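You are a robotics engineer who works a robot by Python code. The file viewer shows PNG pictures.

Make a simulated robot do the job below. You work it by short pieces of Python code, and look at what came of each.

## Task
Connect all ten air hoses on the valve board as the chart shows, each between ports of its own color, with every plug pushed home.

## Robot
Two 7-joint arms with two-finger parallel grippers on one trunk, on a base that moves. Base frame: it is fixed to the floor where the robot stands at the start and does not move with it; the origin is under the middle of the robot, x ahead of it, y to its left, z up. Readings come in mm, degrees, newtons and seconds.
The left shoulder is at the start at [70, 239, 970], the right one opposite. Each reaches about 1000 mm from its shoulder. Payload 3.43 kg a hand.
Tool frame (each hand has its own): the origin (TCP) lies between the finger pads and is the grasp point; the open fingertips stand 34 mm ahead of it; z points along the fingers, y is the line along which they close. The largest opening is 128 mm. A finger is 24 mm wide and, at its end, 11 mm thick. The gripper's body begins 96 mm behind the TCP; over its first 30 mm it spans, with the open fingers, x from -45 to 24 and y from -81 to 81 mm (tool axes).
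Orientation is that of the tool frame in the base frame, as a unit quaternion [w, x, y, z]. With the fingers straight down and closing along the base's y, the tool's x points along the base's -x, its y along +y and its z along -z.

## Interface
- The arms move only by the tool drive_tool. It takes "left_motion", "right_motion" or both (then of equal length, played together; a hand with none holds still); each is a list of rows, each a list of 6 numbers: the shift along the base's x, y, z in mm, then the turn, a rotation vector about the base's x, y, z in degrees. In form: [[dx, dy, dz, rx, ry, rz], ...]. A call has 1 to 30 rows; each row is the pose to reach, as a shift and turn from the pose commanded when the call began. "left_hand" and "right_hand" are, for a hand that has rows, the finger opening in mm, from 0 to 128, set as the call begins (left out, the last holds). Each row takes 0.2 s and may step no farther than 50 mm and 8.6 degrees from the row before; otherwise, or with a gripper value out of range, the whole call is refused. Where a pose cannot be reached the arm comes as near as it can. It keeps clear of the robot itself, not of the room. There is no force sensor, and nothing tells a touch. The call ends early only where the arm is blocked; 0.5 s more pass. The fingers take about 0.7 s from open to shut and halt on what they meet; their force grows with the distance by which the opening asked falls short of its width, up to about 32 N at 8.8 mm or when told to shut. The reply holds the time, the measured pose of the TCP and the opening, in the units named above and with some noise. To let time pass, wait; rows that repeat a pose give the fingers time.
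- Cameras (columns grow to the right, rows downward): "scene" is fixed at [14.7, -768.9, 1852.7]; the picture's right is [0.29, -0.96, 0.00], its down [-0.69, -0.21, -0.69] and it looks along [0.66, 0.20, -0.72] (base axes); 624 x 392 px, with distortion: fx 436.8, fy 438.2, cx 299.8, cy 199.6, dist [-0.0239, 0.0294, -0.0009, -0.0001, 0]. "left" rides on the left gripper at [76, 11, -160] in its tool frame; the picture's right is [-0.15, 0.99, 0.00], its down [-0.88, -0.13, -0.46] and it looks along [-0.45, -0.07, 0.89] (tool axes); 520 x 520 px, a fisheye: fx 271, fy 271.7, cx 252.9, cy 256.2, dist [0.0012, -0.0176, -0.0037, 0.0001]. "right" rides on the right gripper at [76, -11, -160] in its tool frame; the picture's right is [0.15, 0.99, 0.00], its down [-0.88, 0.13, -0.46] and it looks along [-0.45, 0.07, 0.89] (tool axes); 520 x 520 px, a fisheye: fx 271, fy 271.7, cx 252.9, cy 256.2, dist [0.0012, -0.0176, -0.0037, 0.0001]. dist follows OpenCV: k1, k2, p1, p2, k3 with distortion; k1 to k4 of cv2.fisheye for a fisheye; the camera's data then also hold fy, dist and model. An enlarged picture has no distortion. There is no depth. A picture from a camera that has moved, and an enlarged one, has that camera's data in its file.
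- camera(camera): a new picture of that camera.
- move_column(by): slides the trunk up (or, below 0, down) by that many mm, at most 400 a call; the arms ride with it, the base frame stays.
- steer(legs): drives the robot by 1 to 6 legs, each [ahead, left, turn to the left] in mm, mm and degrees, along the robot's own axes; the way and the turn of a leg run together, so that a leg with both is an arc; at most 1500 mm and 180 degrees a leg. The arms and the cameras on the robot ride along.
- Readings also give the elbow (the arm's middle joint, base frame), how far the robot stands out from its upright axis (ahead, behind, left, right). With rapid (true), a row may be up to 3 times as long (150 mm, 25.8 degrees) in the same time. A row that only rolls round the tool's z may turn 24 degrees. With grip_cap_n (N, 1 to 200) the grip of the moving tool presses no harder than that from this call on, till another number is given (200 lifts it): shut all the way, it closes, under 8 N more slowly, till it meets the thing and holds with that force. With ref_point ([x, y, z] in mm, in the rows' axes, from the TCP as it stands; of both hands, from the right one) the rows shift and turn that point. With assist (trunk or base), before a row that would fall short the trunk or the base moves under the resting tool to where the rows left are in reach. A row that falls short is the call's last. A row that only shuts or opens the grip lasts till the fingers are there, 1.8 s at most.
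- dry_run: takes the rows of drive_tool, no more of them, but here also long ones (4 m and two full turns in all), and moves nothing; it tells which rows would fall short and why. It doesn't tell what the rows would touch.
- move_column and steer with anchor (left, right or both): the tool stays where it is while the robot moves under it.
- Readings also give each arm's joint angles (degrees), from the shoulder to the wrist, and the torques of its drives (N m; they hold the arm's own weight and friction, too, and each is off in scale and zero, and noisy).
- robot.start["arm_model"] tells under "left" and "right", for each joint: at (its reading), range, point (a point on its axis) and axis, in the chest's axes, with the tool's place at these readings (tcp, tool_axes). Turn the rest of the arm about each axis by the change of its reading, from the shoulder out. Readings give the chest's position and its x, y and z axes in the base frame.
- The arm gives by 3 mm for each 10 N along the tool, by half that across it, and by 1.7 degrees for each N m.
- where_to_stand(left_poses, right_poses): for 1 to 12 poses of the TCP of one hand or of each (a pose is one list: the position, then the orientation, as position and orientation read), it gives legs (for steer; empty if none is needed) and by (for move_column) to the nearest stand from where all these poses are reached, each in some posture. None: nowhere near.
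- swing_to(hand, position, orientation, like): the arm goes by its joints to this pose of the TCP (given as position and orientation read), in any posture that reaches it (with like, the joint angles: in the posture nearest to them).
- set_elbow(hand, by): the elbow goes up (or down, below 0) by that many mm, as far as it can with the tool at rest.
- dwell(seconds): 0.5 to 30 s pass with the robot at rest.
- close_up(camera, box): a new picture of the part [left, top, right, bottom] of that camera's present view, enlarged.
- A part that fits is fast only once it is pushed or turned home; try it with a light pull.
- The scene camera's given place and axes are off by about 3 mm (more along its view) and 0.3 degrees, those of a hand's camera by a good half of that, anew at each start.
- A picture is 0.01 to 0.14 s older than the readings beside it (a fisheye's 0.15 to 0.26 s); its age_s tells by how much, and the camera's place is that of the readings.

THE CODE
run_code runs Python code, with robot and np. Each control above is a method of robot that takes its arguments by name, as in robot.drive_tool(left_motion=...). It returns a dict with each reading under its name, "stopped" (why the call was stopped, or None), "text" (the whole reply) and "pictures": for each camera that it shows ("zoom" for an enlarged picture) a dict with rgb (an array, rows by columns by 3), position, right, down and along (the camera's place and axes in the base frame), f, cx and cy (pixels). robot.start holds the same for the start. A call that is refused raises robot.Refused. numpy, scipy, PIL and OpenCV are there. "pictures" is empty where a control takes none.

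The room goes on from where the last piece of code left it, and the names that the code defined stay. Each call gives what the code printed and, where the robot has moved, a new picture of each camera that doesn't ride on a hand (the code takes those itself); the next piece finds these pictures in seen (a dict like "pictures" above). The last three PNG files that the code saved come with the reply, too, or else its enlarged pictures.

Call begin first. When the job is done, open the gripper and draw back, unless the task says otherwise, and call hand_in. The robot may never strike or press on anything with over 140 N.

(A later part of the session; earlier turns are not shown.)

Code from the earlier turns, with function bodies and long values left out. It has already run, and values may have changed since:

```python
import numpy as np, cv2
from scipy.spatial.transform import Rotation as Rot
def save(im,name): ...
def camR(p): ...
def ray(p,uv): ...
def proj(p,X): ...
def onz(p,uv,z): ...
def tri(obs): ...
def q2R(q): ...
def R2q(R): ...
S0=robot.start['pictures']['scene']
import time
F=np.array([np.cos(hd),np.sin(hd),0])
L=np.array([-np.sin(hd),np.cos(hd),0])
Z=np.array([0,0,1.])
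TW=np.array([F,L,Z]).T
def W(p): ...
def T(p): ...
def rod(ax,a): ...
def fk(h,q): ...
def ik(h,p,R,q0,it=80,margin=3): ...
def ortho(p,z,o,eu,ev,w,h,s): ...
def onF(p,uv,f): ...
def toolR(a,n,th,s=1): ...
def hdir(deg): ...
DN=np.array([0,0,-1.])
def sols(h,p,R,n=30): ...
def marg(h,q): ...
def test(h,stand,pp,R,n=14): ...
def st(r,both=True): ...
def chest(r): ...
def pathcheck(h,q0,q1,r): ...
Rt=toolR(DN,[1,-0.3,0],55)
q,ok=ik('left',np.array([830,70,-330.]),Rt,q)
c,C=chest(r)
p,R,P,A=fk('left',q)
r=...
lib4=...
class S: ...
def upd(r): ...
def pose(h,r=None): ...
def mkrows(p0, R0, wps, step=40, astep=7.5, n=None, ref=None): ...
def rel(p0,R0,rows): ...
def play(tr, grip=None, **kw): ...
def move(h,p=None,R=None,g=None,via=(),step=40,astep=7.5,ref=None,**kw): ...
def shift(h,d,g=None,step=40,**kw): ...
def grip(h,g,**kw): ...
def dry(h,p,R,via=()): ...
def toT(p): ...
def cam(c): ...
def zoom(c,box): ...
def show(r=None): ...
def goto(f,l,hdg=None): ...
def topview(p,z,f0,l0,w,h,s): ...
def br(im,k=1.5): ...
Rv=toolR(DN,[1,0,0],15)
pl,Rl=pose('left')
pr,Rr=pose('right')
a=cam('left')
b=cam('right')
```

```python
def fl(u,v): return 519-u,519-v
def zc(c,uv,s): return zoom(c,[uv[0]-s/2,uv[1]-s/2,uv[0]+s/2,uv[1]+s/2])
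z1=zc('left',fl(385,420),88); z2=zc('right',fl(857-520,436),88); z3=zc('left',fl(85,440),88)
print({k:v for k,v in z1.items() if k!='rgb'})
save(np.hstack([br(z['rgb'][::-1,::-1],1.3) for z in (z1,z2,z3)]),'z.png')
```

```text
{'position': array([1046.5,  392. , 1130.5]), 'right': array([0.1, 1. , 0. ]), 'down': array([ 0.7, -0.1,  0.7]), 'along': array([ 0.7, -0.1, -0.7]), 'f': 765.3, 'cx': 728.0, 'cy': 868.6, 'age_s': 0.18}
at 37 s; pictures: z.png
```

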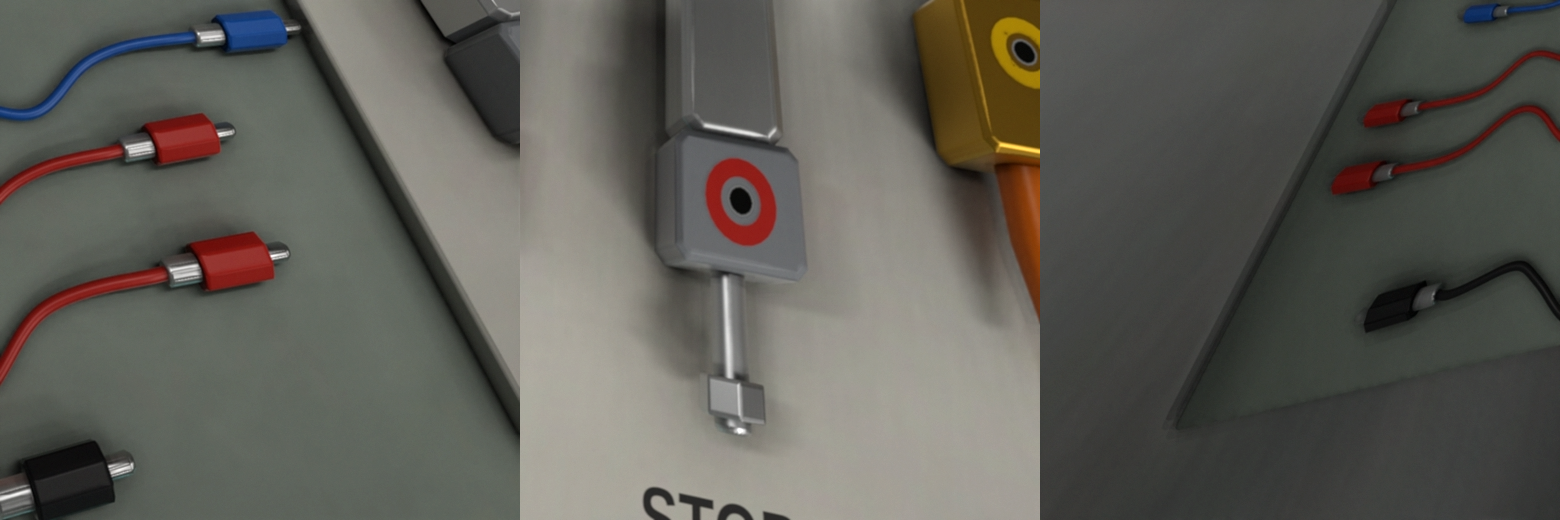

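```python
ST=toT(S0)
op={'AIR':(681,189),'P':(793,219),'1r':(853,176),'1b':(852,219),'2r':(911,177),'2b':(910,220),'3r':(970,177),'3b':(969,220),'4r':(1029,177),'4b':(1028,220),'5':(1087,221),
'Gb':(695,363),'Gr':(694,469),'Db':(797,364),'Dr':(796,469),'Cb':(900,365),'Cr':(899,470),'Sb':(1002,365),'Sr':(1001,470),'N':(1104,413)}
o=T(np.array([835,-550,0])+L*650+F*600)
suv={k:proj(ST,[o[0]-v[1],o[1]-v[0],770])[0] for k,v in op.items()}
rp={'P':(734,253),'1r':(776,238),'2b':(808,263),'3b':(845,268),'Gb':(647,316),'Gr':(616,381),'Dr':(683,406),'Cb':(782,346),'Sr':(857,436),'Sb':(861,355),'N':(932,391)}
for k,v in rp.items():
    print(k,*tri([(ST,suv[k]),(b,fl(v[0]-520,v[1]))]))
print(tri([(ST,suv['AIR']),(a,fl(410,247))]))
print('plug',tri([(a,fl(390,433)),(b,fl(565-520,380))]))
print('screw',tri([(a,fl(450,443)),(b,fl(585-520,429))]))
```

```text
P [1315.2   25.6  832.8] [1.64, 1.64]
1r [1351.3  -33.7  839.8] [2.53, 2.53]
2b [1310.5  -87.5  837.9] [1.43, 1.43]
3b [1311.3 -142.5  837.1] [1.5, 1.5]
Gb [1195.6  135.   803.8] [0.0, 0.0]
Gr [1083.1  124.7  824.3] [1.55, 1.55]
Dr [1083.3   28.3  822. ] [1.09, 1.09]
Cb [1186.7  -68.9  815.6] [0.18, 0.18]
Sr [1081.9 -168.3  823.3] [0.17, 0.17]
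Sb [1184.  -168.8  821.7] [0.99, 0.99]
N [1138.1 -266.3  822.5] [1.27, 1.27]
(array([1319.5,  119.1,  839.4]), [13.63, 13.63])
plug (array([1048.6,  248.9,  787.2]), [2.27, 2.27])
screw (array([997.2, 171.5, 795.4]), [0.65, 0.65])
at 37 s; pictures: none, as the robot has not moved
```

```python
PORT={}
for k in op:
    zz=838 if k[0] in 'P12345' else (850 if k=='AIR' else 822)
    PORT[k]=onz(ST,suv[k],zz)[0]
lib5=r'''
def zat(c,p,X,s=87):
    uv=proj(p,X)[0];h,w=p['rgb'].shape[:2]
    sx=s*w/h if c=='scene' else s
    x0=np.clip(uv[0]-sx/2,0,w-sx);y0=np.clip(uv[1]-s/2,0,h-s)
    return zoom(c,[x0,y0,x0+sx,y0+s])
def findport(z,X,half=24,s=0.15):
    n=int(2*half/s);im=topview(z,X[2],X[0]+half,X[1]+half,n,n,s)
    v=cv2.GaussianBlur(im.astype(np.float32).max(2),(0,0),1.5)
    yy,xx=np.mgrid[-40:41,-40:41]*s;rr=np.hypot(xx,yy)
    k=(rr<2.6)/(rr<2.6).sum();k2=((rr>4.0)&(rr<5.2));k2=k2/k2.sum()
    inn=cv2.filter2D(v,-1,k.astype(np.float32));
    from scipy.ndimage import minimum_filter
    ang=np.linspace(0,2*np.pi,12,endpoint=False)
    ring=np.min([np.roll(v,(int(round(4.6/s*np.sin(t))),int(round(4.6/s*np.cos(t)))),(0,1)) for t in ang],0)
    sc=(ring-inn)/(ring+inn+8);sc[:45]=sc[-45:]=-1;sc[:,:45]=-1;sc[:,-45:]=-1
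    i,j=np.unravel_index(sc.argmax(),sc.shape);best=sc[i,j]
    ang=np.linspace(0,2*np.pi,48,endpoint=False);rs=np.arange(1.5,5.0,0.05)/s
    c=np.array([j,i],float);res=9;rad=0
    for it in range(2):
        xs=c[0]+np.outer(np.cos(ang),rs);ys=c[1]+np.outer(np.sin(ang),rs)
        pr=cv2.remap(v,xs.astype(np.float32),ys.astype(np.float32),cv2.INTER_LINEAR)
        lo=pr[:,:8].mean();hi=np.median(pr[:,-14:-4]);th=(lo+hi)/2
        idx=(pr>th).argmax(1);r=rs[idx]
        Pn=np.c_[c[0]+r*np.cos(ang),c[1]+r*np.sin(ang)]
        A=np.c_[2*Pn,np.ones(len(Pn))];sol=np.linalg.lstsq(A,(Pn**2).sum(1),rcond=None)[0]
        c=sol[:2];rad=np.sqrt(sol[2]+c@c);res=np.std(np.linalg.norm(Pn-c,axis=1))*s
    Xm=np.array([X[0]+half-c[1]*s,X[1]+half-c[0]*s,X[2]])
    im=im.copy();cv2.circle(im,(int(c[0]),int(c[1])),2,(0,255,0),-1)
    return Xm,best,rad*s,res,im
def sheet(ims,cols,sz=None):
    if sz: ims=[cv2.resize(i,(sz,sz),interpolation=cv2.INTER_AREA) for i in ims]
    while len(ims)%cols: ims=ims+[np.zeros_like(ims[0])]
    return np.vstack([np.hstack(ims[i:i+cols]) for i in range(0,len(ims),cols)])
'''
open('lib5.py','w').write(lib5); exec(lib5)
OBS=[]
def survey(c,keys=None,verbose=False):
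    p=cam(c);ims=[];got=[];ps=[p]
    for k in (keys or PORT):
        X=PORT[k];uv=proj(p,X)[0]
        if c!='scene' and (np.hypot(uv[0]-253,uv[1]-256)>255 or uv[1]>330): continue
        z=zat(c,p,X,87 if c!='scene' else 65);ps.append(z)
        Xm,sc,rad,res,im=findport(z,X)
        ok=sc>0.3 and res<0.3 and 2.5<rad<4.2
        if verbose: print(k,Xm-X,round(float(sc),2),round(rad,2),round(res,2),ok)
        cv2.putText(im,k+('' if ok else ' X'),(5,40),0,1.3,(255,255,255),3);ims.append(im)
        if ok: got.append((k,(Xm-z['position'])@camR(z)))
    pos=np.mean([q['position'] for q in ps],0);R=Rot.from_matrix([camR(q) for q in ps]).mean().as_matrix()
    OBS.append(dict(c=c,pos=pos,R=R,obs=[(k,d/np.linalg.norm(d)) for k,d in got]))
    print(c,len(got),'of',len(ims),'pos sd',np.std([q['position'] for q in ps],0).round(2).tolist())
    return ims
t0=time.time()
ims=survey('right',verbose=True);print(time.time()-t0)
save(sheet(ims,7,200),'z.png')
```

```text
AIR [5.6 3.7 0. ] 0.01 3.19 1.05 False
P [4.6 5.4 0. ] 0.54 3.23 0.03 True
1r [6.1 5.4 0. ] 0.85 3.16 0.05 True
1b [4.4 4.5 0. ] 0.82 3.2 0.04 True
2r [6.7 3.5 0. ] 0.84 3.17 0.05 True
2b [5.1 2.7 0. ] 0.82 3.2 0.05 True
3r [6.4 2.7 0. ] 0.82 3.16 0.05 True
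3b [4.8 1.8 0. ] 0.83 3.19 0.04 True
4r [6.2 2.  0. ] 0.81 3.15 0.05 True
4b [-13.1 -12.4   0. ] 0.06 2.67 0.95 False
5 [ 0.2 15.9  0. ] 0.01 2.63 0.89 False
Gb [1.  6.7 0. ] 0.71 3.21 0.04 True
Gr [-0.8  5.7  0. ] 0.56 3.2 0.03 True
Db [1.8 4.3 0. ] 0.74 3.26 0.04 True
Dr [-6.   4.3  0. ] 0.01 2.23 0.85 False
Cb [2.3 2.7 0. ] 0.74 3.26 0.04 True
Cr [-0.2  1.9  0. ] 0.87 3.25 0.03 True
Sb [2.1 0.5 0. ] 0.77 3.22 0.04 True
Sr [-0.3 -0.3  0. ] 0.74 3.21 0.03 True
N [ 1.5 -1.4  0. ] 0.72 3.09 0.05 True
right 16 of 20 pos sd [0.0, 0.0, 0.0]
30.981029272079468
at 37 s; pictures: z.png
```

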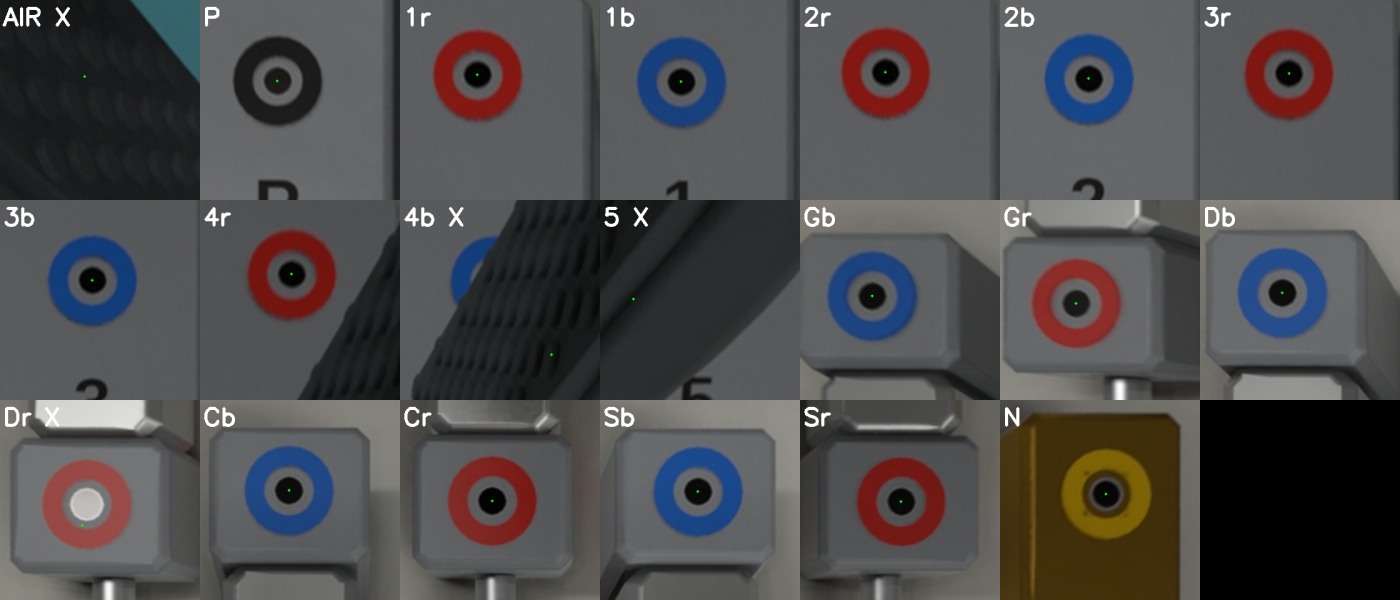

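```python
views=[([1230,-170,930],35,12,['1r','2b','3r','4b','5','4r','Cb','Sb','Sr','N','Cr','Db']),
       ([1220,30,940],0,15,['AIR','P','1b','2r','3b','Gb','Gr','Db','Dr','Cb','Cr','Sb']),
       ([1190,-60,900],75,45,['AIR','P','1b','2b','Gb','Gr','Db','Dr','Cb','Cr']),
       ([1220,-130,920],-35,25,['3r','4b','5','4r','Cb','Sb','Sr','N','Cr','3b'])]
for p,yaw,tl,keys in views:
    if not move('right',np.array(p,float),toolR(DN,hdir(yaw),tl)): break
    robot.dwell(seconds=0.5); show()
    ims=survey('right',keys)
```

```text
left [1161.4  380.6  995.8] z [0.26, 0.0, -0.97] gap 128.1 q [  27.    3.  -11.   96.    6. -107.   12.] elb [ 802.  449. 1074.]
right [1231.3 -170.5  929.1] z [0.17, 0.12, -0.98] gap 127.9 q [ 39.  18. -10.  61.  28. -89. -36.] elb [ 850. -179. 1140.]
t 38.5 chest [ 508.2  194.5 1438.5] hd -45.8
right 12 of 12 pos sd [0.0, 0.0, 0.0]
left [1162.8  380.9  994.7] z [0.26, 0.0, -0.97] gap 128.1 q [  28.    3.  -11.   96.    6. -107.   12.] elb [ 802.  449. 1074.]
right [1218.1   30.6  938.7] z [0.26, -0.0, -0.97] gap 127.9 q [ 33.  -1. -13.  76.   3. -93.  12.] elb [ 828.  -33. 1099.]
t 40.8 chest [ 508.8  196.  1438.7] hd -45.8
right 12 of 12 pos sd [0.0, 0.0, 0.0]
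left [1161.4  379.4  995.6] z [0.26, 0.0, -0.97] gap 128.1 q [  28.    3.  -11.   96.    6. -107.   12.] elb [ 802.  449. 1074.]
right [1190.7  -61.3  899.3] z [0.18, 0.68, -0.71] gap 127.9 q [ 32.  19.  -8.  57.  65. -81. -84.] elb [ 808. -183. 1113.]
t 44.1 chest [ 506.9  193.7 1438.3] hd -45.8
right 6 of 10 pos sd [0.0, 0.0, 0.0]
left [1161.4  380.1  995.4] z [0.26, 0.0, -0.97] gap 128.1 q [  27.    3.  -11.   96.    6. -107.   12.] elb [ 802.  448. 1074.]
right [1218.4 -129.2  921.7] z [0.34, -0.24, -0.91] gap 127.9 q [ 28.  -0.   4.  78. -15. -84.  30.] elb [ 800.  -47. 1081.]
t 48.2 chest [ 507.9  194.9 1439.8] hd -45.8
right 9 of 10 pos sd [0.0, 0.0, 0.0]
at 49 s; pictures: scene, 108_zoom.png, 109_zoom.png, 110_zoom.png
```

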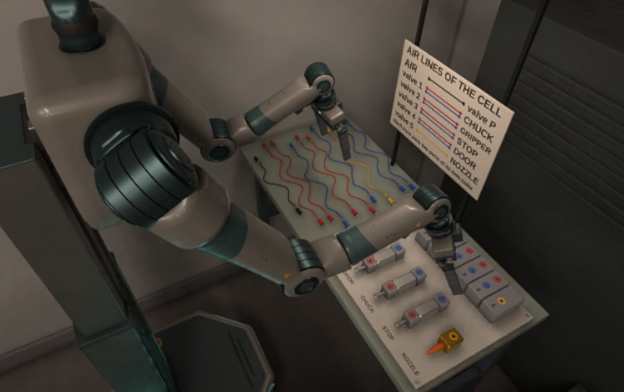

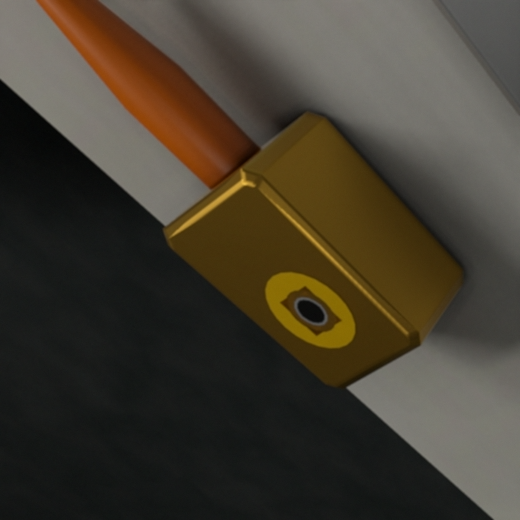

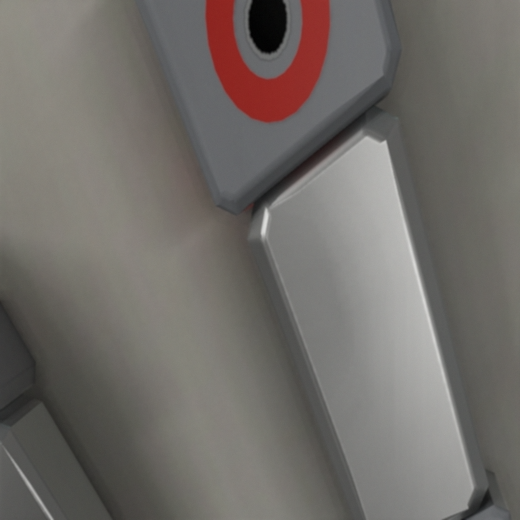

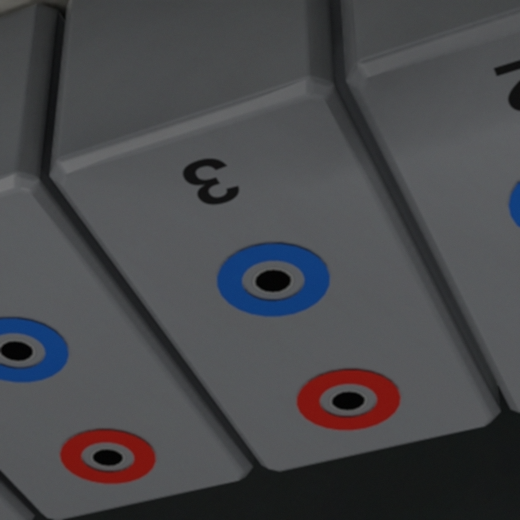

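```python
move('right',[1030,-230,1000],toolR(DN,hdir(0),35))
views=[([1220,120,950],-10,15,['AIR','P','1b','2r','3b','Gb','Gr','Db','Dr','Cb','Cr']),
       ([1210,100,910],-70,40,['P','1b','2b','4b','Gb','Db','Dr','Cb','Cr','Sb','N']),
       ([1230,110,930],30,20,['AIR','P','1r','1b','Gb','Gr','Db','Dr']),
       ([1200,170,900],-25,45,['AIR','P','1r','1b','2b','3b','Gb','Db','Cb','Sb'])]
for p,yaw,tl,keys in views:
    if not move('left',np.array(p,float),toolR(DN,hdir(yaw),tl)): break
    upd(robot.dwell(seconds=0.5)); show()
    ims=survey('left',keys)
ims=survey('scene')
save(sheet(ims,7,200),'z.png')
```

```text
left [1222.7  118.8  948.3] z [0.25, -0.05, -0.97] gap 128.1 q [ 42. -15. -26.  56.   1. -85.  21.] elb [ 869.  303. 1156.]
right [1032.  -229.5  997.5] z [0.58, 0.01, -0.82] gap 127.9 q [ -0.  19.  16. 120.  25. -88.  -4.] elb [ 591. -191. 1036.]
t 53.1 chest [ 506.9  193.5 1438.5] hd -45.8
left 8 of 11 pos sd [0.0, 0.0, 0.0]
left [1207.1  104.2  908. ] z [0.22, -0.61, -0.76] gap 128.1 q [ 36.  -2. -30.  59.  44. -64. -49.] elb [ 847.  397. 1109.]
right [1032.  -229.3  997.6] z [0.58, 0.01, -0.82] gap 127.9 q [ -0.  19.  16. 120.  25. -88.  -4.] elb [ 591. -191. 1036.]
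t 56.5 chest [ 506.8  194.2 1438.5] hd -45.8
left 7 of 11 pos sd [0.0, 0.0, 0.0]
left [1231.   109.1  931.3] z [0.3, 0.17, -0.94] gap 128.1 q [ 55. -14. -61.  39.  21. -80.  80.] elb [ 917.  300. 1218.]
right [1032.6 -229.3  998.2] z [0.58, 0.01, -0.82] gap 127.9 q [ -0.  19.  16. 120.  25. -88.  -4.] elb [ 591. -191. 1036.]
t 61.7 chest [ 508.6  192.1 1439.1] hd -45.8
left 7 of 7 pos sd [0.0, 0.0, 0.0]
left [1200.7  167.4  900.4] z [0.64, -0.3, -0.71] gap 128.1 q [ 45.  17. -79.  80.  12. -48.  56.] elb [ 878.  522. 1145.]
right [1032.7 -229.   998.4] z [0.58, 0.0, -0.82] gap 127.9 q [ -0.  19.  16. 120.  25. -88.  -4.] elb [ 595. -192. 1035.]
t 64.4 chest [ 507.1  194.4 1437. ] hd -45.8
left 5 of 10 pos sd [0.0, 0.0, 0.0]
scene 17 of 20 pos sd [0.0, 0.0, 0.0]
at 64 s; pictures: scene, z.png
```

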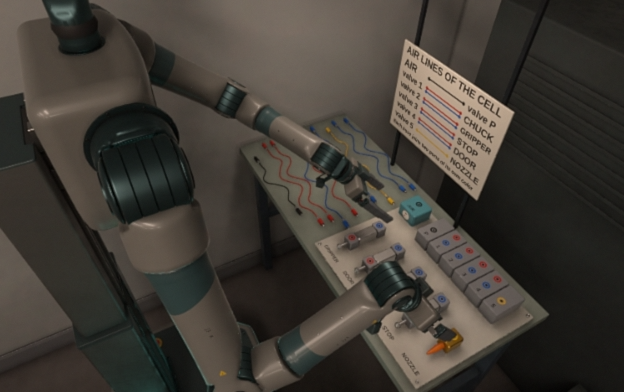

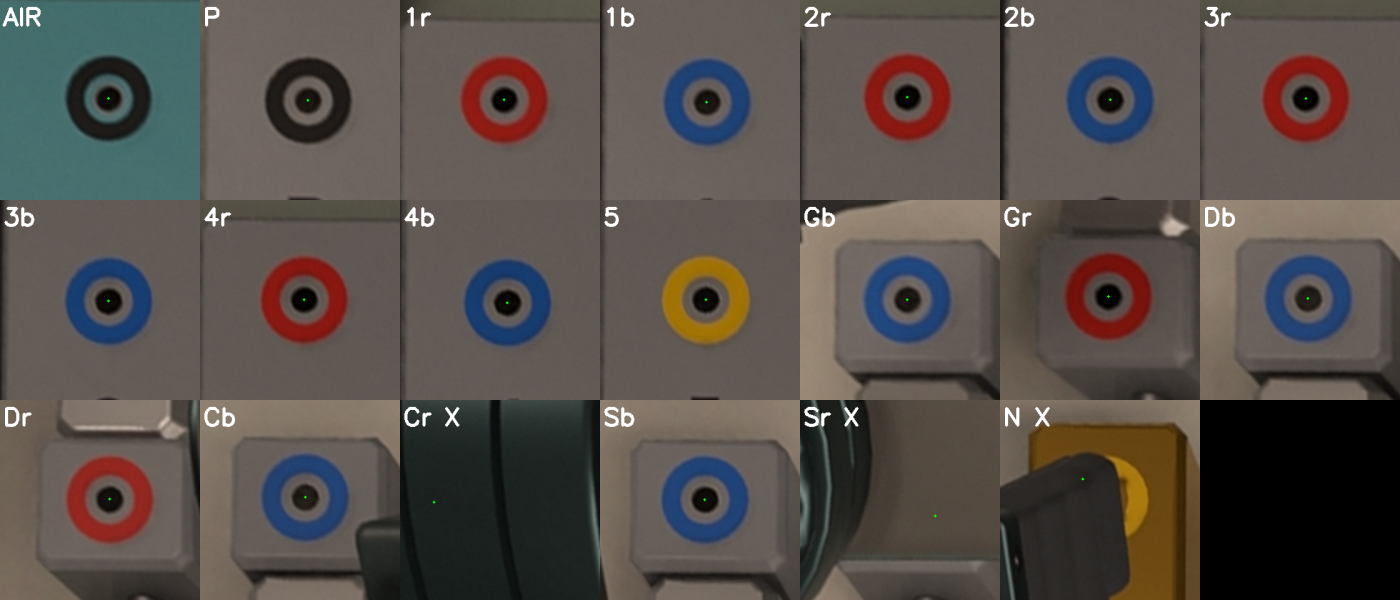

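```python
from scipy.optimize import least_squares
def bundle(OBS,sv=0.3,sa=0.08):
    keys=list(PORT);cams=['left','right','scene'];nk=len(keys)
    def res(x,det=False):
        Pp=x[:3*nk].reshape(-1,3);Cc=x[3*nk:3*nk+18].reshape(3,6);V=x[3*nk+18:].reshape(-1,6);out=[];D=[]
        for o,v in zip(OBS,V):
            c=Cc[cams.index(o['c'])]+v
            R=o['R']@Rot.from_rotvec(np.radians(c[3:])).as_matrix();pos=o['pos']+o['R']@c[:3];e=[]
            for k,d in o['obs']:
                e.append(np.cross(R@d,Pp[keys.index(k)]-pos))
            e=np.array(e);D.append(e);out.append(e.ravel()/0.15)
            out.append(v[:3]/sv);out.append(v[3:]/sa)
        for i in range(3): out.append(Cc[i,:3]/(2 if i<2 else 5));out.append(Cc[i,3:]/(0.2 if i<2 else .3))
        return (Pp,Cc,V,D) if det else np.concatenate(out)
    x0=np.r_[np.array([PORT[k] for k in keys]).ravel(),np.zeros(18+6*len(OBS))]
    s=least_squares(res,x0,loss='soft_l1')
    Pp,Cc,V,D=res(s.x,True)
    cov=np.linalg.inv(s.jac.T@s.jac);sd=np.sqrt(np.diag(cov))
    with np.printoptions(precision=2):
        for k,p in zip(keys,Pp): print(k,p)
        print(Cc);print(sd[3*nk:3*nk+18].reshape(3,6));print(sd[:3])
        for o,v,e in zip(OBS,V,D): print(o['c'],v,'rms',np.sqrt((e**2).sum(1).mean()).round(2))
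    return dict(zip(keys,Pp)),dict(zip(cams,Cc))
P2,CAL=bundle(OBS)
```

```text
AIR [1337.91  130.    841.82]
P [1309.49   25.06  841.84]
1r [1350.25  -30.08  841.84]
1b [1309.33  -30.    841.74]
2r [1350.15  -85.18  841.63]
2b [1309.09  -84.99  841.67]
3r [1349.83 -140.17  841.7 ]
3b [1308.81 -140.03  841.68]
4r [1349.69 -195.11  841.65]
4b [1308.65 -194.99  841.64]
5 [1308.49 -249.96  841.63]
Gb [1182.79  125.48  827.94]
Gr [1082.67  125.68  828.15]
Db [1182.46   28.42  827.89]
Dr [1082.35   28.68  828.04]
Cb [1182.07  -68.63  827.79]
Cr [1082.07  -68.31  827.92]
Sb [1181.71 -165.55  827.79]
Sr [1081.79 -165.24  827.77]
N [1136.44 -262.36  827.52]
[[-0.04 -1.33  2.51  0.08  0.09 -0.04]
 [ 0.29 -0.76  0.39  0.1  -0.04  0.02]
 [-2.51 -3.48  0.08  0.06 -0.02 -0.15]]
[[0.48 0.83 0.72 0.08 0.09 0.08]
 [0.43 0.79 0.65 0.08 0.09 0.08]
 [2.21 2.06 2.46 0.11 0.12 0.11]]
[0.56 0.46 0.96]
right [ 0.48  0.53  1.49 -0.01  0.01  0.04] rms 0.07
right [-0.14 -0.15 -0.54 -0.01 -0.01 -0.02] rms 0.08
right [-0.1  -0.5  -0.88  0.1   0.05 -0.02] rms 0.04
right [ 0.05 -0.04  0.13 -0.   -0.   -0.03] rms 0.05
right [-0.07  0.18  0.16 -0.03 -0.05  0.03] rms 0.05
left [ 0.13 -0.03  1.1   0.    0.06  0.01] rms 0.06
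left [-0.08 -0.77 -0.29  0.05 -0.03  0.02] rms 0.06
left [ 0.14  0.02 -0.2  -0.    0.04 -0.04] rms 0.05
left [-0.2   0.61  0.14 -0.03 -0.04  0.  ] rms 0.08
scene [-0.01 -0.01  0.    0.   -0.   -0.01] rms 0.05
at 64 s; pictures: none, as the robot has not moved
```

```python
P=[];Cp=[]
for i in range(6):
    r=upd(robot.dwell(seconds=0.5));p,R=pose('left');P.append(np.r_[p,np.degrees(Rot.from_matrix(R@toolR(DN,hdir(-25),45).T).as_rotvec())])
    q=cam('left');Cp.append(np.r_[(q['position']-p)@R,np.degrees(Rot.from_matrix(R.T@camR(q)).as_rotvec())])
with np.printoptions(precision=2): print(np.array(P));print(np.array(Cp))
def bundle2(OBS,sv=0.3,sa=0.08):
    keys=list(PORT);cams=['left','right','scene'];nk=len(keys)
    def res(x,det=False):
        Pp=x[:3*nk].reshape(-1,3);Cc=x[3*nk:3*nk+21].reshape(3,7);V=x[3*nk+21:].reshape(-1,6);out=[];D=[]
        for o,v in zip(OBS,V):
            cc=Cc[cams.index(o['c'])];c=cc[:6]+v
            R=o['R']@Rot.from_rotvec(np.radians(c[3:])).as_matrix();pos=o['pos']+o['R']@c[:3];e=[]
            for k,d in o['obs']:
                d=d*[1+cc[6]/100,1+cc[6]/100,1];d=d/np.linalg.norm(d)
                e.append(np.cross(R@d,Pp[keys.index(k)]-pos))
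            e=np.array(e);D.append(e);out.append(e.ravel()/0.1)
            out.append(v[:3]/sv);out.append(v[3:]/sa)
        for i in range(3): out.append(Cc[i,:3]/(2 if i<2 else 5));out.append(Cc[i,3:6]/(0.2 if i<2 else .3));out.append(Cc[i,6:]/1)
        return (Pp,Cc,V,D) if det else np.concatenate(out)
    x0=np.r_[np.array([P2[k] for k in keys]).ravel(),np.zeros(21+6*len(OBS))]
    s=least_squares(res,x0)
    Pp,Cc,V,D=res(s.x,True)
    cov=np.linalg.inv(s.jac.T@s.jac);sd=np.sqrt(np.diag(cov))
    with np.printoptions(precision=2):
        for k,p in zip(keys,Pp): print(k,p)
        print(Cc);print(sd[3*nk:3*nk+21].reshape(3,7));print(sd[:3])
        for o,v,e in zip(OBS,V,D): print(o['c'],v,'rms',np.sqrt((e**2).sum(1).mean()).round(2))
    return dict(zip(keys,Pp)),dict(zip(cams,Cc))
P3,CAL3=bundle2(OBS)
```

```text
[[1200.67  167.44  900.4    -0.3     0.31    0.18]
 [1200.74  167.37  900.5    -0.3     0.31    0.18]
 [1200.67  167.3   900.5    -0.3     0.31    0.18]
 [1200.67  167.3   900.5    -0.3     0.31    0.18]
 [1200.74  167.37  900.5    -0.3     0.31    0.18]
 [1200.74  167.37  900.5    -0.3     0.31    0.18]]
[[  77.79   13.18 -159.16  -20.18  -23.31   96.33]
 [  77.88   13.09 -159.11  -20.18  -23.32   96.33]
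 [  77.86   13.18 -159.09  -20.18  -23.32   96.33]
 [  77.79   13.18 -159.16  -20.18  -23.32   96.33]
 [  77.88   13.09 -159.11  -20.18  -23.32   96.33]
 [  77.88   13.09 -159.11  -20.18  -23.32   96.33]]
AIR [1338.06  130.18  842.05]
P [1309.55   25.08  842.09]
1r [1350.35  -30.14  842.11]
1b [1309.38  -30.04  841.99]
2r [1350.34  -85.28  841.8 ]
2b [1309.16  -85.1   841.91]
3r [1349.93 -140.37  841.97]
3b [1308.92 -140.22  841.87]
4r [1349.8  -195.38  841.91]
4b [1308.71 -195.25  841.88]
5 [1308.55 -250.3   841.87]
Gb [1182.68  125.65  828.12]
Gr [1082.39  125.86  828.3 ]
Db [1182.35   28.45  828.06]
Dr [1082.09   28.72  828.16]
Cb [1181.97  -68.71  827.92]
Cr [1081.78  -68.41  827.99]
Sb [1181.61 -165.79  827.92]
Sr [1081.46 -165.51  827.78]
N [1136.25 -262.81  827.61]
[[-0.01 -1.22  2.13  0.06  0.1  -0.02 -0.01]
 [ 0.3  -0.69 -0.44  0.09 -0.04  0.02 -0.14]
 [-3.19 -3.53 -0.41  0.07 -0.02 -0.16  0.13]]
[[0.35 0.57 0.59 0.06 0.07 0.06 0.16]
 [0.33 0.53 0.53 0.06 0.07 0.06 0.11]
 [1.86 1.49 3.37 0.09 0.11 0.1  0.32]]
[0.42 0.36 0.62]
right [ 0.49  0.52  1.16 -0.02 -0.01  0.05] rms 0.07
right [-0.32 -0.33 -0.7  -0.02 -0.   -0.03] rms 0.08
right [-0.12 -0.52 -0.92  0.08  0.06 -0.  ] rms 0.05
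right [ 0.12  0.03  0.21 -0.    0.01 -0.05] rms 0.05
right [-0.18  0.29  0.24 -0.03 -0.06  0.04] rms 0.05
left [ 0.12 -0.05  0.79 -0.    0.07  0.  ] rms 0.05
left [-0.17 -0.6  -0.48  0.08 -0.04  0.03] rms 0.06
left [ 0.24  0.07 -0.38 -0.01  0.03 -0.05] rms 0.06
left [-0.19  0.55  0.12 -0.05 -0.04  0.01] rms 0.08
scene [-0.01 -0.01 -0.    0.01 -0.   -0.01] rms 0.05
at 67 s; pictures: scene
```

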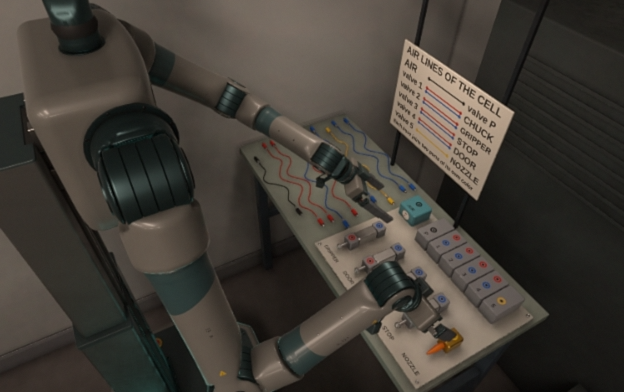

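```python
PORT.update(P2)
def calib(p,c):
    q=dict(p);R=camR(p);k=CAL[c];R2=R@Rot.from_rotvec(np.radians(k[3:6])).as_matrix()
    q['position']=p['position']+R@k[:3];q['right'],q['down'],q['along']=R2.T;return q
def cam(c): return calib(toT(robot.camera(camera=c)['pictures'][c]),c)
def zoom(c,box): return calib(toT(robot.close_up(camera=c,box=[int(round(v)) for v in box])['pictures']['zoom']),c)
cmd=np.zeros(3)
with np.printoptions(precision=2):
  for d in ([0,0,0],[0,0,5],[0,0,-5],[5,0,0],[-5,0,0],[0,1,0],[0,1,0],[0,-2,0],[-40,0,30],[40,0,-30]):
    r=upd(robot.drive_tool(left_motion=[list(W(d))+[0,0,0]]*2));cmd=cmd+d
    p,R=pose('left');q=cam('left');z=zat('left',q,PORT['Cb']);Xm,sc,rad,res,im=findport(z,PORT['Cb'])
    print(d,'tcp',p-cmd,'cam',q['position']-cmd,'rel',(q['position']-p)@R,'seen',(Xm-PORT['Cb']-(q['position']-cmd-[1042,240,955]))[:2],round(res,2))
```

```text
[0, 0, 0] tcp [1200.74  167.37  900.5 ] cam [1056.21  249.02  956.26] rel [  77.92   13.05 -156.27] seen [-14.89  -7.24] 0.05
[0, 0, 5] tcp [1199.47  168.79  900.1 ] cam [1054.37  248.17  956.36] rel [  77.27   10.76 -156.31] seen [-13.69  -8.54] 0.04
[0, 0, -5] tcp [1200.74  169.49  899.8 ] cam [1057.56  249.38  957.66] rel [  75.05   12.   -156.38] seen [-15.3   -7.01] 0.05
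[5, 0, 0] tcp [1199.77  168.29  900.  ] cam [1056.37  249.94  955.96] rel [  77.05   13.53 -155.69] seen [-14.97  -7.34] 0.04
[-5, 0, 0] tcp [1200.6   168.93  900.9 ] cam [1056.35  248.6   957.66] rel [  76.46   11.37 -156.21] seen [-16.93  -8.11] 0.05
[0, 1, 0] tcp [1199.11  168.56  901.  ] cam [1055.64  249.15  957.46] rel [  76.43   12.53 -155.78] seen [-15.7   -6.51] 0.06
[0, 1, 0] tcp [1199.96  169.54  901.  ] cam [1056.77  249.85  958.86] rel [  75.18   12.39 -156.5 ] seen [-14.19  -8.66] 0.04
[0, -2, 0] tcp [1201.16  171.47  901.9 ] cam [1057.06  250.44  958.16] rel [  76.51   10.79 -155.55] seen [-15.99  -9.39] 0.05
[-40, 0, 30] tcp [1202.62  168.01  900.2 ] cam [1058.45  248.17  957.26] rel [  76.35   11.85 -156.52] seen [-16.42  -8.3 ] 0.05
[40, 0, -30] tcp [1201.73  169.07  901.2 ] cam [1057.91  249.45  959.56] rel [  75.26   12.18 -157.28] seen [-13.77  -9.76] 0.04
at 74 s; pictures: scene, 222_zoom.png, 225_zoom.png, 228_zoom.png
```

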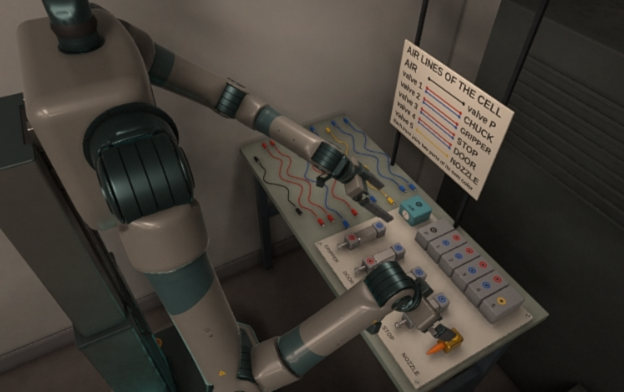

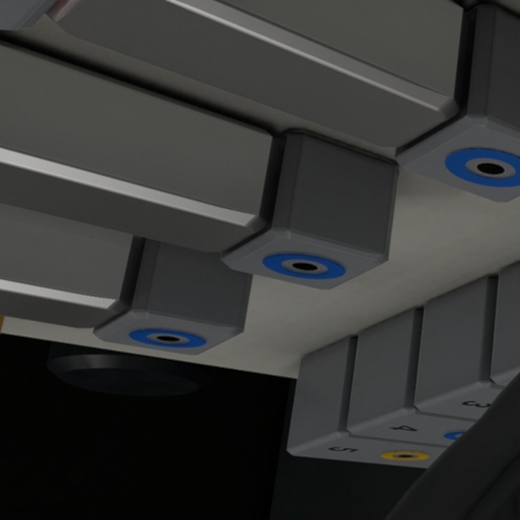

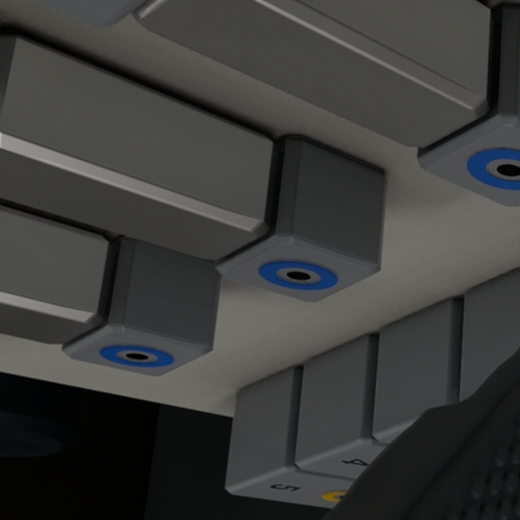

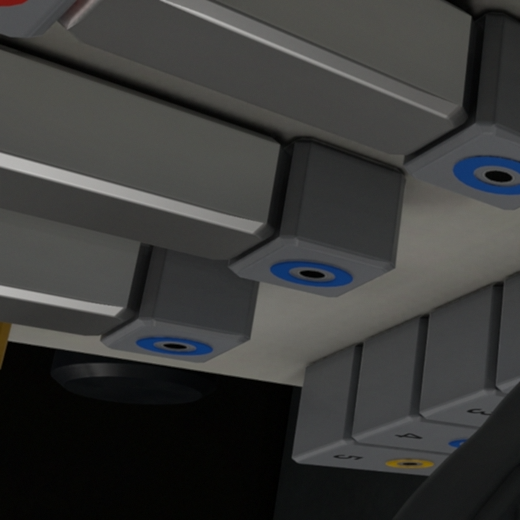

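```python
P2,CAL=bundle(OBS,sv=0.8,sa=0.04); PORT.update(P2)
lib6=r'''
S.cmd={};S.n={}
def meas(h,r=None):
    r=r or S.r
    R=TW.T@q2R(r[h+'_orientation'])
    return T(r[h+'_position']),R
def reinit(h):
    S.cmd[h]=meas(h);S.n[h]=1
def fuse(h):
    S.n[h]=min(S.n[h]+1,5);g=1/S.n[h];p,R=meas(h);pc,Rc=S.cmd[h]
    S.cmd[h]=(pc+g*(p-pc),Rot.from_rotvec(g*Rot.from_matrix(R@Rc.T).as_rotvec()).as_matrix()@Rc)
def pose(h,r=None): return S.cmd[h]
def play(tr,grip=None,fz=True,tol=5,**kw):
    n=max(len(v) for v in tr.values())
    tr={h:v+[v[-1]]*(n-len(v)) for h,v in tr.items()}
    nch=int(np.ceil(n/28));sz=int(np.ceil(n/nch))
    for i in range(0,n,sz):
        a={h+'_motion':rel(*S.cmd[h],v[i:i+sz]) for h,v in tr.items()}
        if grip and i==0:
            for h,g in grip.items(): a[h+'_hand']=g
        r=upd(robot.drive_tool(**a,**kw))
        bad=r['stopped']
        for h,v in tr.items():
            S.cmd[h]=v[min(i+sz,n)-1]
            p,R=meas(h);e=np.linalg.norm(p-S.cmd[h][0]);ea=np.degrees(Rot.from_matrix(R@S.cmd[h][1].T).magnitude())
            if e>tol or ea>3: bad=(bad or '')+f' {h} off {p-S.cmd[h][0]} {ea:.1f}deg'
        if bad:
            print('!!',bad,'|',[l for l in r['text'].split('\n') if not l.startswith(('left_','right_','chest','stands','robot x','trunk t','t:'))])
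            for h in tr: reinit(h)
            return False
        if fz:
            for h in tr: fuse(h)
    return True
def show():
    r=S.r
    for h in ('left','right'):
        p,R=meas(h);print(h,p,'z',R[:,2].round(2).tolist(),'gap',r[h+'_finger_gap'],'q',np.array(r[h+'_joint angles']).round(),'elb',T(r[h+'_elbow']).round())
    print('t',r['t'],'chest',T(r['chest position']),'hd',r['robot x, y, heading'][2])
_goto=goto
def goto(f,l,hdg=None):
    _goto(f,l,hdg);reinit('left');reinit('right')
def column(by):
    r=upd(robot.move_column(by=by));reinit('left');reinit('right')
    if r['stopped']: print('!!',r['stopped'])
def swing(h,p,R,like=None):
    kw={} if like is None else {'like':[float(v) for v in like]}
    r=upd(robot.swing_to(hand=h,position=[float(v) for v in W(p)],orientation=R2q(TW@R),**kw));reinit(h)
    if r['stopped']: print('!!',r['stopped'])
def elbow(h,by): upd(robot.set_elbow(hand=h,by=by))
'''
open('lib6.py','w').write(lib6); exec(lib6)
reinit('left');reinit('right')
V=[]
for p,yaw,tl in (([1075,265,850],0,0),([1060,235,835],-90,35),([1090,270,835],0,40)):
    move('left',pose('left')[0]*[1,1,0]+[0,0,900])
    if not move('left',np.array(p,float),toolR(DN,hdir(yaw),tl),via=[(np.array([p[0],p[1],900.]),toolR(DN,hdir(yaw),tl))]): break
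    show();q=cam('left');V.append((q,zat('left',q,[1048,245,790],87)))
save(np.vstack([np.hstack([br(v[1]['rgb'],1.3) for v in V]),np.hstack([br(v[0]['rgb'],1.3) for v in V])]),'z.png')
```

```text
AIR [1337.93  129.82  842.34]
P [1309.55   24.88  842.36]
1r [1350.32  -30.28  842.37]
1b [1309.37  -30.18  842.32]
2r [1350.17  -85.39  842.26]
2b [1309.14  -85.17  842.3 ]
3r [1349.93 -140.37  842.28]
3b [1308.84 -140.23  842.37]
4r [1349.8  -195.34  842.24]
4b [1308.73 -195.2   842.29]
5 [1308.59 -250.2   842.27]
Gb [1182.81  125.34  828.49]
Gr [1082.72  125.59  828.68]
Db [1182.48   28.28  828.49]
Dr [1082.38   28.58  828.64]
Cb [1182.08  -68.8   828.46]
Cr [1082.05  -68.42  828.66]
Sb [1181.7  -165.76  828.56]
Sr [1081.75 -165.46  828.78]
N [1136.4  -262.58  828.51]
[[ 0.09 -0.91  2.33  0.07  0.05 -0.07]
 [ 0.29  0.06 -0.05  0.18 -0.07  0.01]
 [-2.35 -5.06 -0.68  0.01 -0.03 -0.15]]
[[0.7  1.09 0.98 0.07 0.09 0.07]
 [0.63 1.04 0.92 0.06 0.08 0.07]
 [2.34 2.14 3.3  0.08 0.1  0.09]]
[0.74 0.67 1.28]
right [ 0.68  0.75  1.45  0.01 -0.02  0.02] rms 0.06
right [-0.26 -0.29 -0.8  -0.01  0.01 -0.01] rms 0.07
right [-0.05 -0.97 -0.92  0.02  0.03 -0.02] rms 0.04
right [ 0.07 -0.04  0.29 -0.    0.   -0.01] rms 0.04
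right [-0.25  0.45  0.19 -0.01 -0.02  0.02] rms 0.04
left [ 0.33 -0.09  1.05  0.    0.01 -0.  ] rms 0.05
left [-0.11 -0.89 -0.32 -0.   -0.01  0.01] rms 0.05
left [ 0.17 -0.04 -0.39  0.    0.01 -0.02] rms 0.05
left [-0.39  0.88  0.27 -0.   -0.01  0.01] rms 0.05
scene [-0.05 -0.09 -0.02  0.   -0.   -0.  ] rms 0.05
left [1075.4  266.9  850.3] z [0.0, 0.01, -1.0] gap 128.1 q [ 45.  18. -74.  80.  48. -83.  58.] elb [ 879.  539. 1154.]
right [1032.3 -229.3  996.6] z [0.58, 0.0, -0.82] gap 127.9 q [ -0.  19.  16. 120.  25. -88.  -4.] elb [ 594. -191. 1038.]
t 77.2 chest [ 506.1  194.2 1440.4] hd -45.8
left [1058.   234.9  834.5] z [-0.01, -0.57, -0.82] gap 128.1 q [ 45.  29. -82.  79.  82. -44. -52.] elb [ 857.  610. 1164.]
right [1032.2 -229.   996.6] z [0.58, 0.0, -0.82] gap 127.9 q [ -0.  19.  16. 120.  25. -88.  -4.] elb [ 595. -192. 1038.]
t 82.4 chest [ 507.3  194.7 1439.3] hd -45.8
left [1090.1  269.5  834.9] z [0.64, 0.0, -0.77] gap 128.1 q [ 18.  17. -54.  93. -10. -67.  60.] elb [ 721.  528. 1046.]
right [1032.2 -229.5  996.5] z [0.58, 0.0, -0.82] gap 127.9 q [ -0.  19.  16. 120.  25. -88.  -4.] elb [ 598. -190. 1036.]
t 87.2 chest [ 505.7  194.7 1438.5] hd -45.8
at 87 s; pictures: scene, z.png
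```

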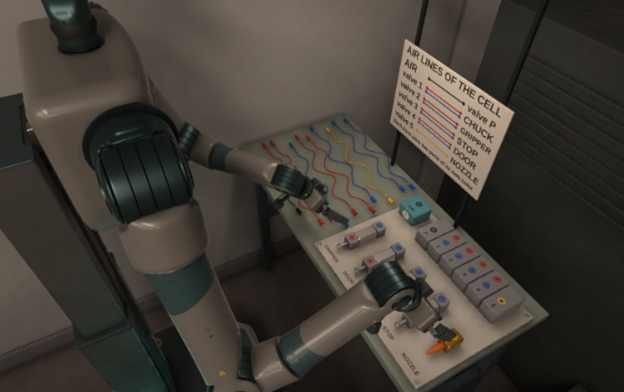

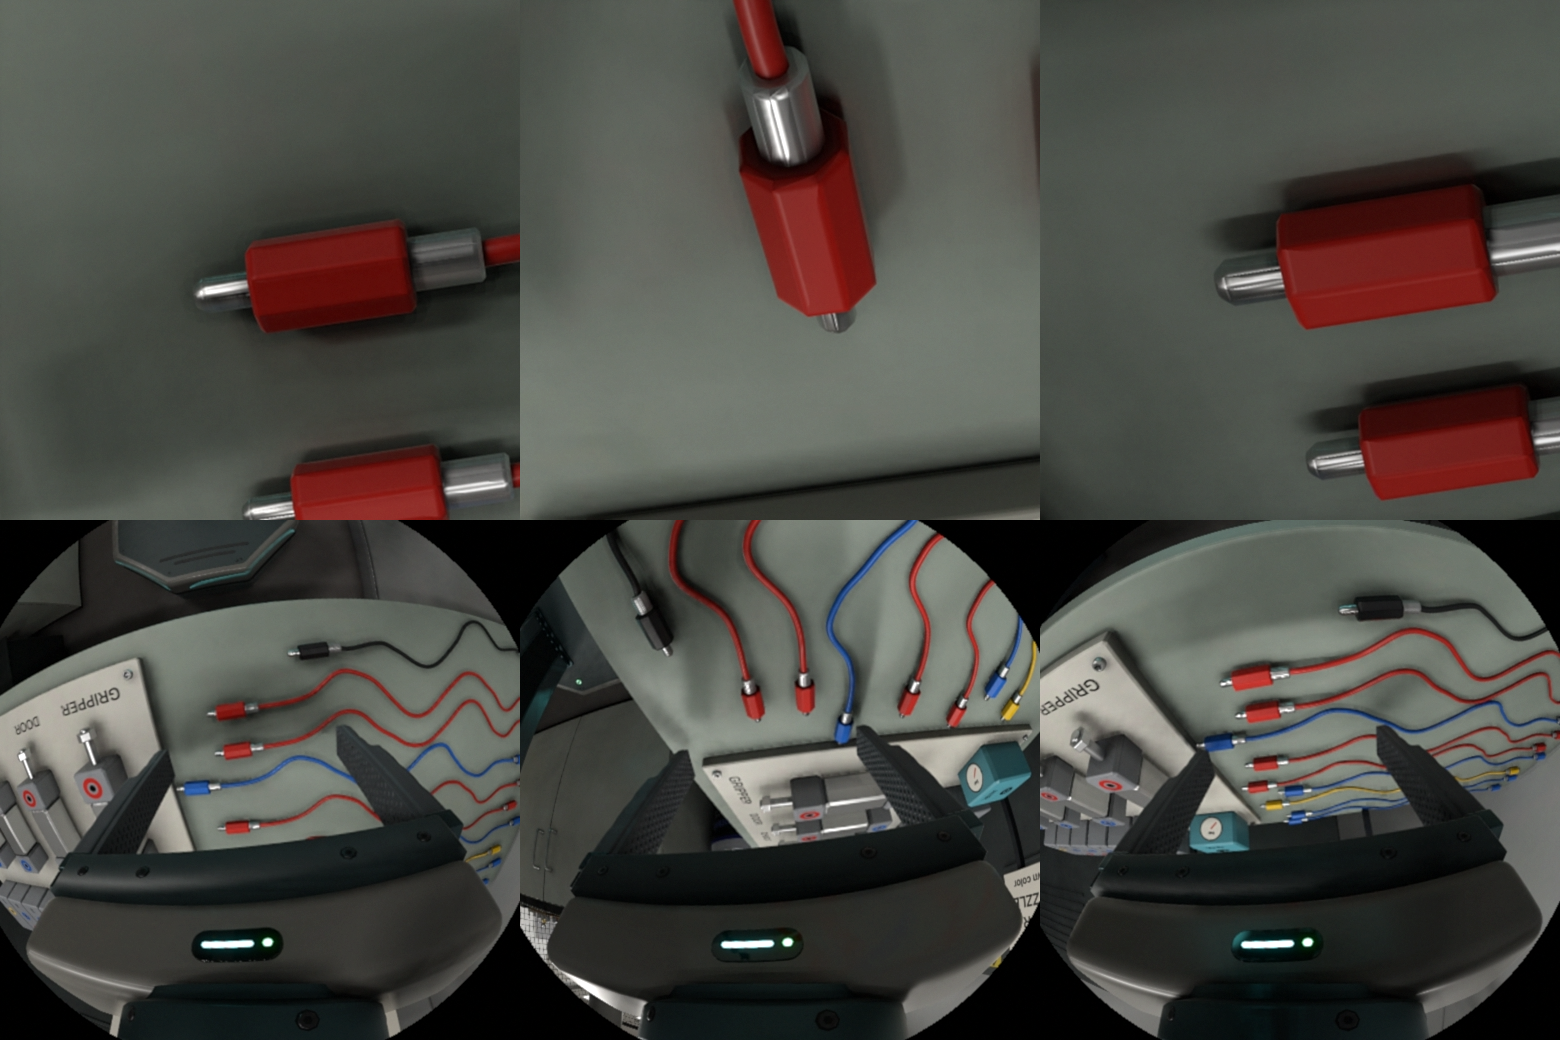

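```python
lib7=r'''
def colmask(rgb,col):
    im=cv2.GaussianBlur(rgb,(0,0),0.8).astype(float);r,g,b=im[...,0],im[...,1],im[...,2]
    if col=='r': return (r>1.7*g+4)&(r>1.7*b+4)
    if col=='b': return (b>1.7*r+5)&(b>1.2*g+3)
    if col=='y': return (r>2.0*b+8)&(g>1.6*b+4)&(g>0.55*r)
    if col=='k': return im.max(2)<42
def plugframe(a,roll=0):
    a=np.array(a,float);a/=np.linalg.norm(a);u=Z-a*(a@Z)
    if np.linalg.norm(u)<0.2: u=np.array([1.,0,0])-a*a[0]
    u/=np.linalg.norm(u);v=np.cross(a,u);c,s=np.cos(np.radians(roll)),np.sin(np.radians(roll))
    return np.array([c*u+s*v,-s*u+c*v,a]).T
def octa(w,ln,ch=0.6):
    t=np.radians(22.5+45*np.arange(8));out=[]
    for z,ww in ((-ln/2,w/2-ch),(-ln/2+ch,w/2),(ln/2-ch,w/2),(ln/2,w/2-ch)):
        r=ww/np.cos(np.pi/8);out.append(np.c_[r*np.cos(t),r*np.sin(t),np.full(8,z)])
    return np.vstack(out)
def sdist(hull,pts):
    e=np.roll(hull,-1,0)-hull;n=np.c_[e[:,1],-e[:,0]];n/=np.linalg.norm(n,axis=1,keepdims=True)+1e-9
    n*=np.sign(((hull-hull.mean(0))*n).sum(1))[:,None]
    return ((pts[:,None,:]-hull[None])*n[None]).sum(2).max(1)
from scipy.spatial import ConvexHull
def hull2(uv): return uv[ConvexHull(uv).vertices]
def blobpts(z,col,X,op=5):
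    m=cv2.morphologyEx(colmask(z['rgb'],col).astype(np.uint8),cv2.MORPH_OPEN,np.ones((op,op),np.uint8))
    cs,_=cv2.findContours(m,cv2.RETR_EXTERNAL,cv2.CHAIN_APPROX_NONE);uv=proj(z,X)[0]
    cs=[c for c in cs if cv2.contourArea(c)>150]
    c=max(cs,key=lambda c:cv2.pointPolygonTest(c,(float(uv[0]),float(uv[1])),True))
    h=cv2.convexHull(c);m=np.zeros(m.shape,np.uint8);cv2.fillConvexPoly(m,h,1)
    c=cv2.findContours(m,cv2.RETR_EXTERNAL,cv2.CHAIN_APPROX_NONE)[0][0][:,0].astype(float)
    return c[::max(1,len(c)//120)]
'''
open('lib7.py','w').write(lib7); exec(lib7)
print('tip',tri([(V[0][1],(194,294)),(V[2][1],(1213-1040,282)),(V[1][1],(840-520,326))]))
print('sleeve end',tri([(V[0][1],(484,253)),(V[1][1],(772-520,68))]))
pts=[blobpts(v[1],'r',[1048,255,790]) for v in V]
def res(x):
    R=plugframe(hdir(x[3]),x[4]);M=octa(x[5],x[6])@R.T+x[:3]
    return np.concatenate([sdist(hull2(proj(v[1],M+x[7+3*i:10+3*i])),p)+0.5 for i,(v,p) in enumerate(zip(V,pts))]+[x[7:]/0.3])
s=least_squares(res,np.r_[1048,255,790,-90,0,15,26,np.zeros(9)],loss='soft_l1');print(np.round(s.x,2).tolist(),np.std(s.fun))
print('screw',tri([(V[0][0],(129,675-520)),(V[1][0],(717-520,773-520)),(V[2][0],(1099-1040,664-520))]))
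print('board corner',tri([(V[0][0],(139,659-520)),(V[1][0],(704-520,763-520)),(V[2][0],(1110-1040,633-520))]))
```

```text
tip (array([1050.4,  231.2,  785.7]), [1.43, 0.98, 2.28])
sleeve end (array([1050.8,  276.1,  787.9]), [1.49, 1.49])
[1050.25, 252.84, 784.8, -90.32, 0.2, 13.12, 23.67, -0.06, 0.4, 0.03, 1.1, -4.65, -1.0, -0.37, 0.06, 0.52] 2.352987892321461
screw (array([1000.7,  173.3,  792.5]), [1.32, 1.69, 1.02])
board corner (array([989.9, 183.3, 784.1]), [0.66, 2.99, 2.58])
at 87 s; pictures: none, as the robot has not moved
```

```python
x=s.x;ims=[]
for i,(v,p) in enumerate(zip(V,pts)):
    im=br(v[1]['rgb'],1.5);R=plugframe(hdir(x[3]),x[4]);M=octa(x[5],x[6])@R.T+x[:3]
    for u in p: cv2.circle(im,(int(u[0]),int(u[1])),1,(0,255,0),-1)
    cv2.polylines(im,[hull2(proj(v[1],M+x[7+3*i:10+3*i])).round().astype(np.int32)],True,(255,255,0),1)
    ims.append(im);print(v[1]['position'],v[1]['f'],v[1]['cx'],v[1]['cy'],v[0]['position'])
save(np.hstack(ims),'z.png')
```

```text
[1000.8  278.2 1007.8] 1465.5 451.2 634.8 [1000.8  278.2 1007.8]
[1071.3  387.4  919.4] 1479.8 399.0 630.1 [1071.3  387.4  919.4]
[931.6 279.9 905. ] 1318.8 556.1 761.5 [931.6 279.9 905. ]
at 87 s; pictures: z.png
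```

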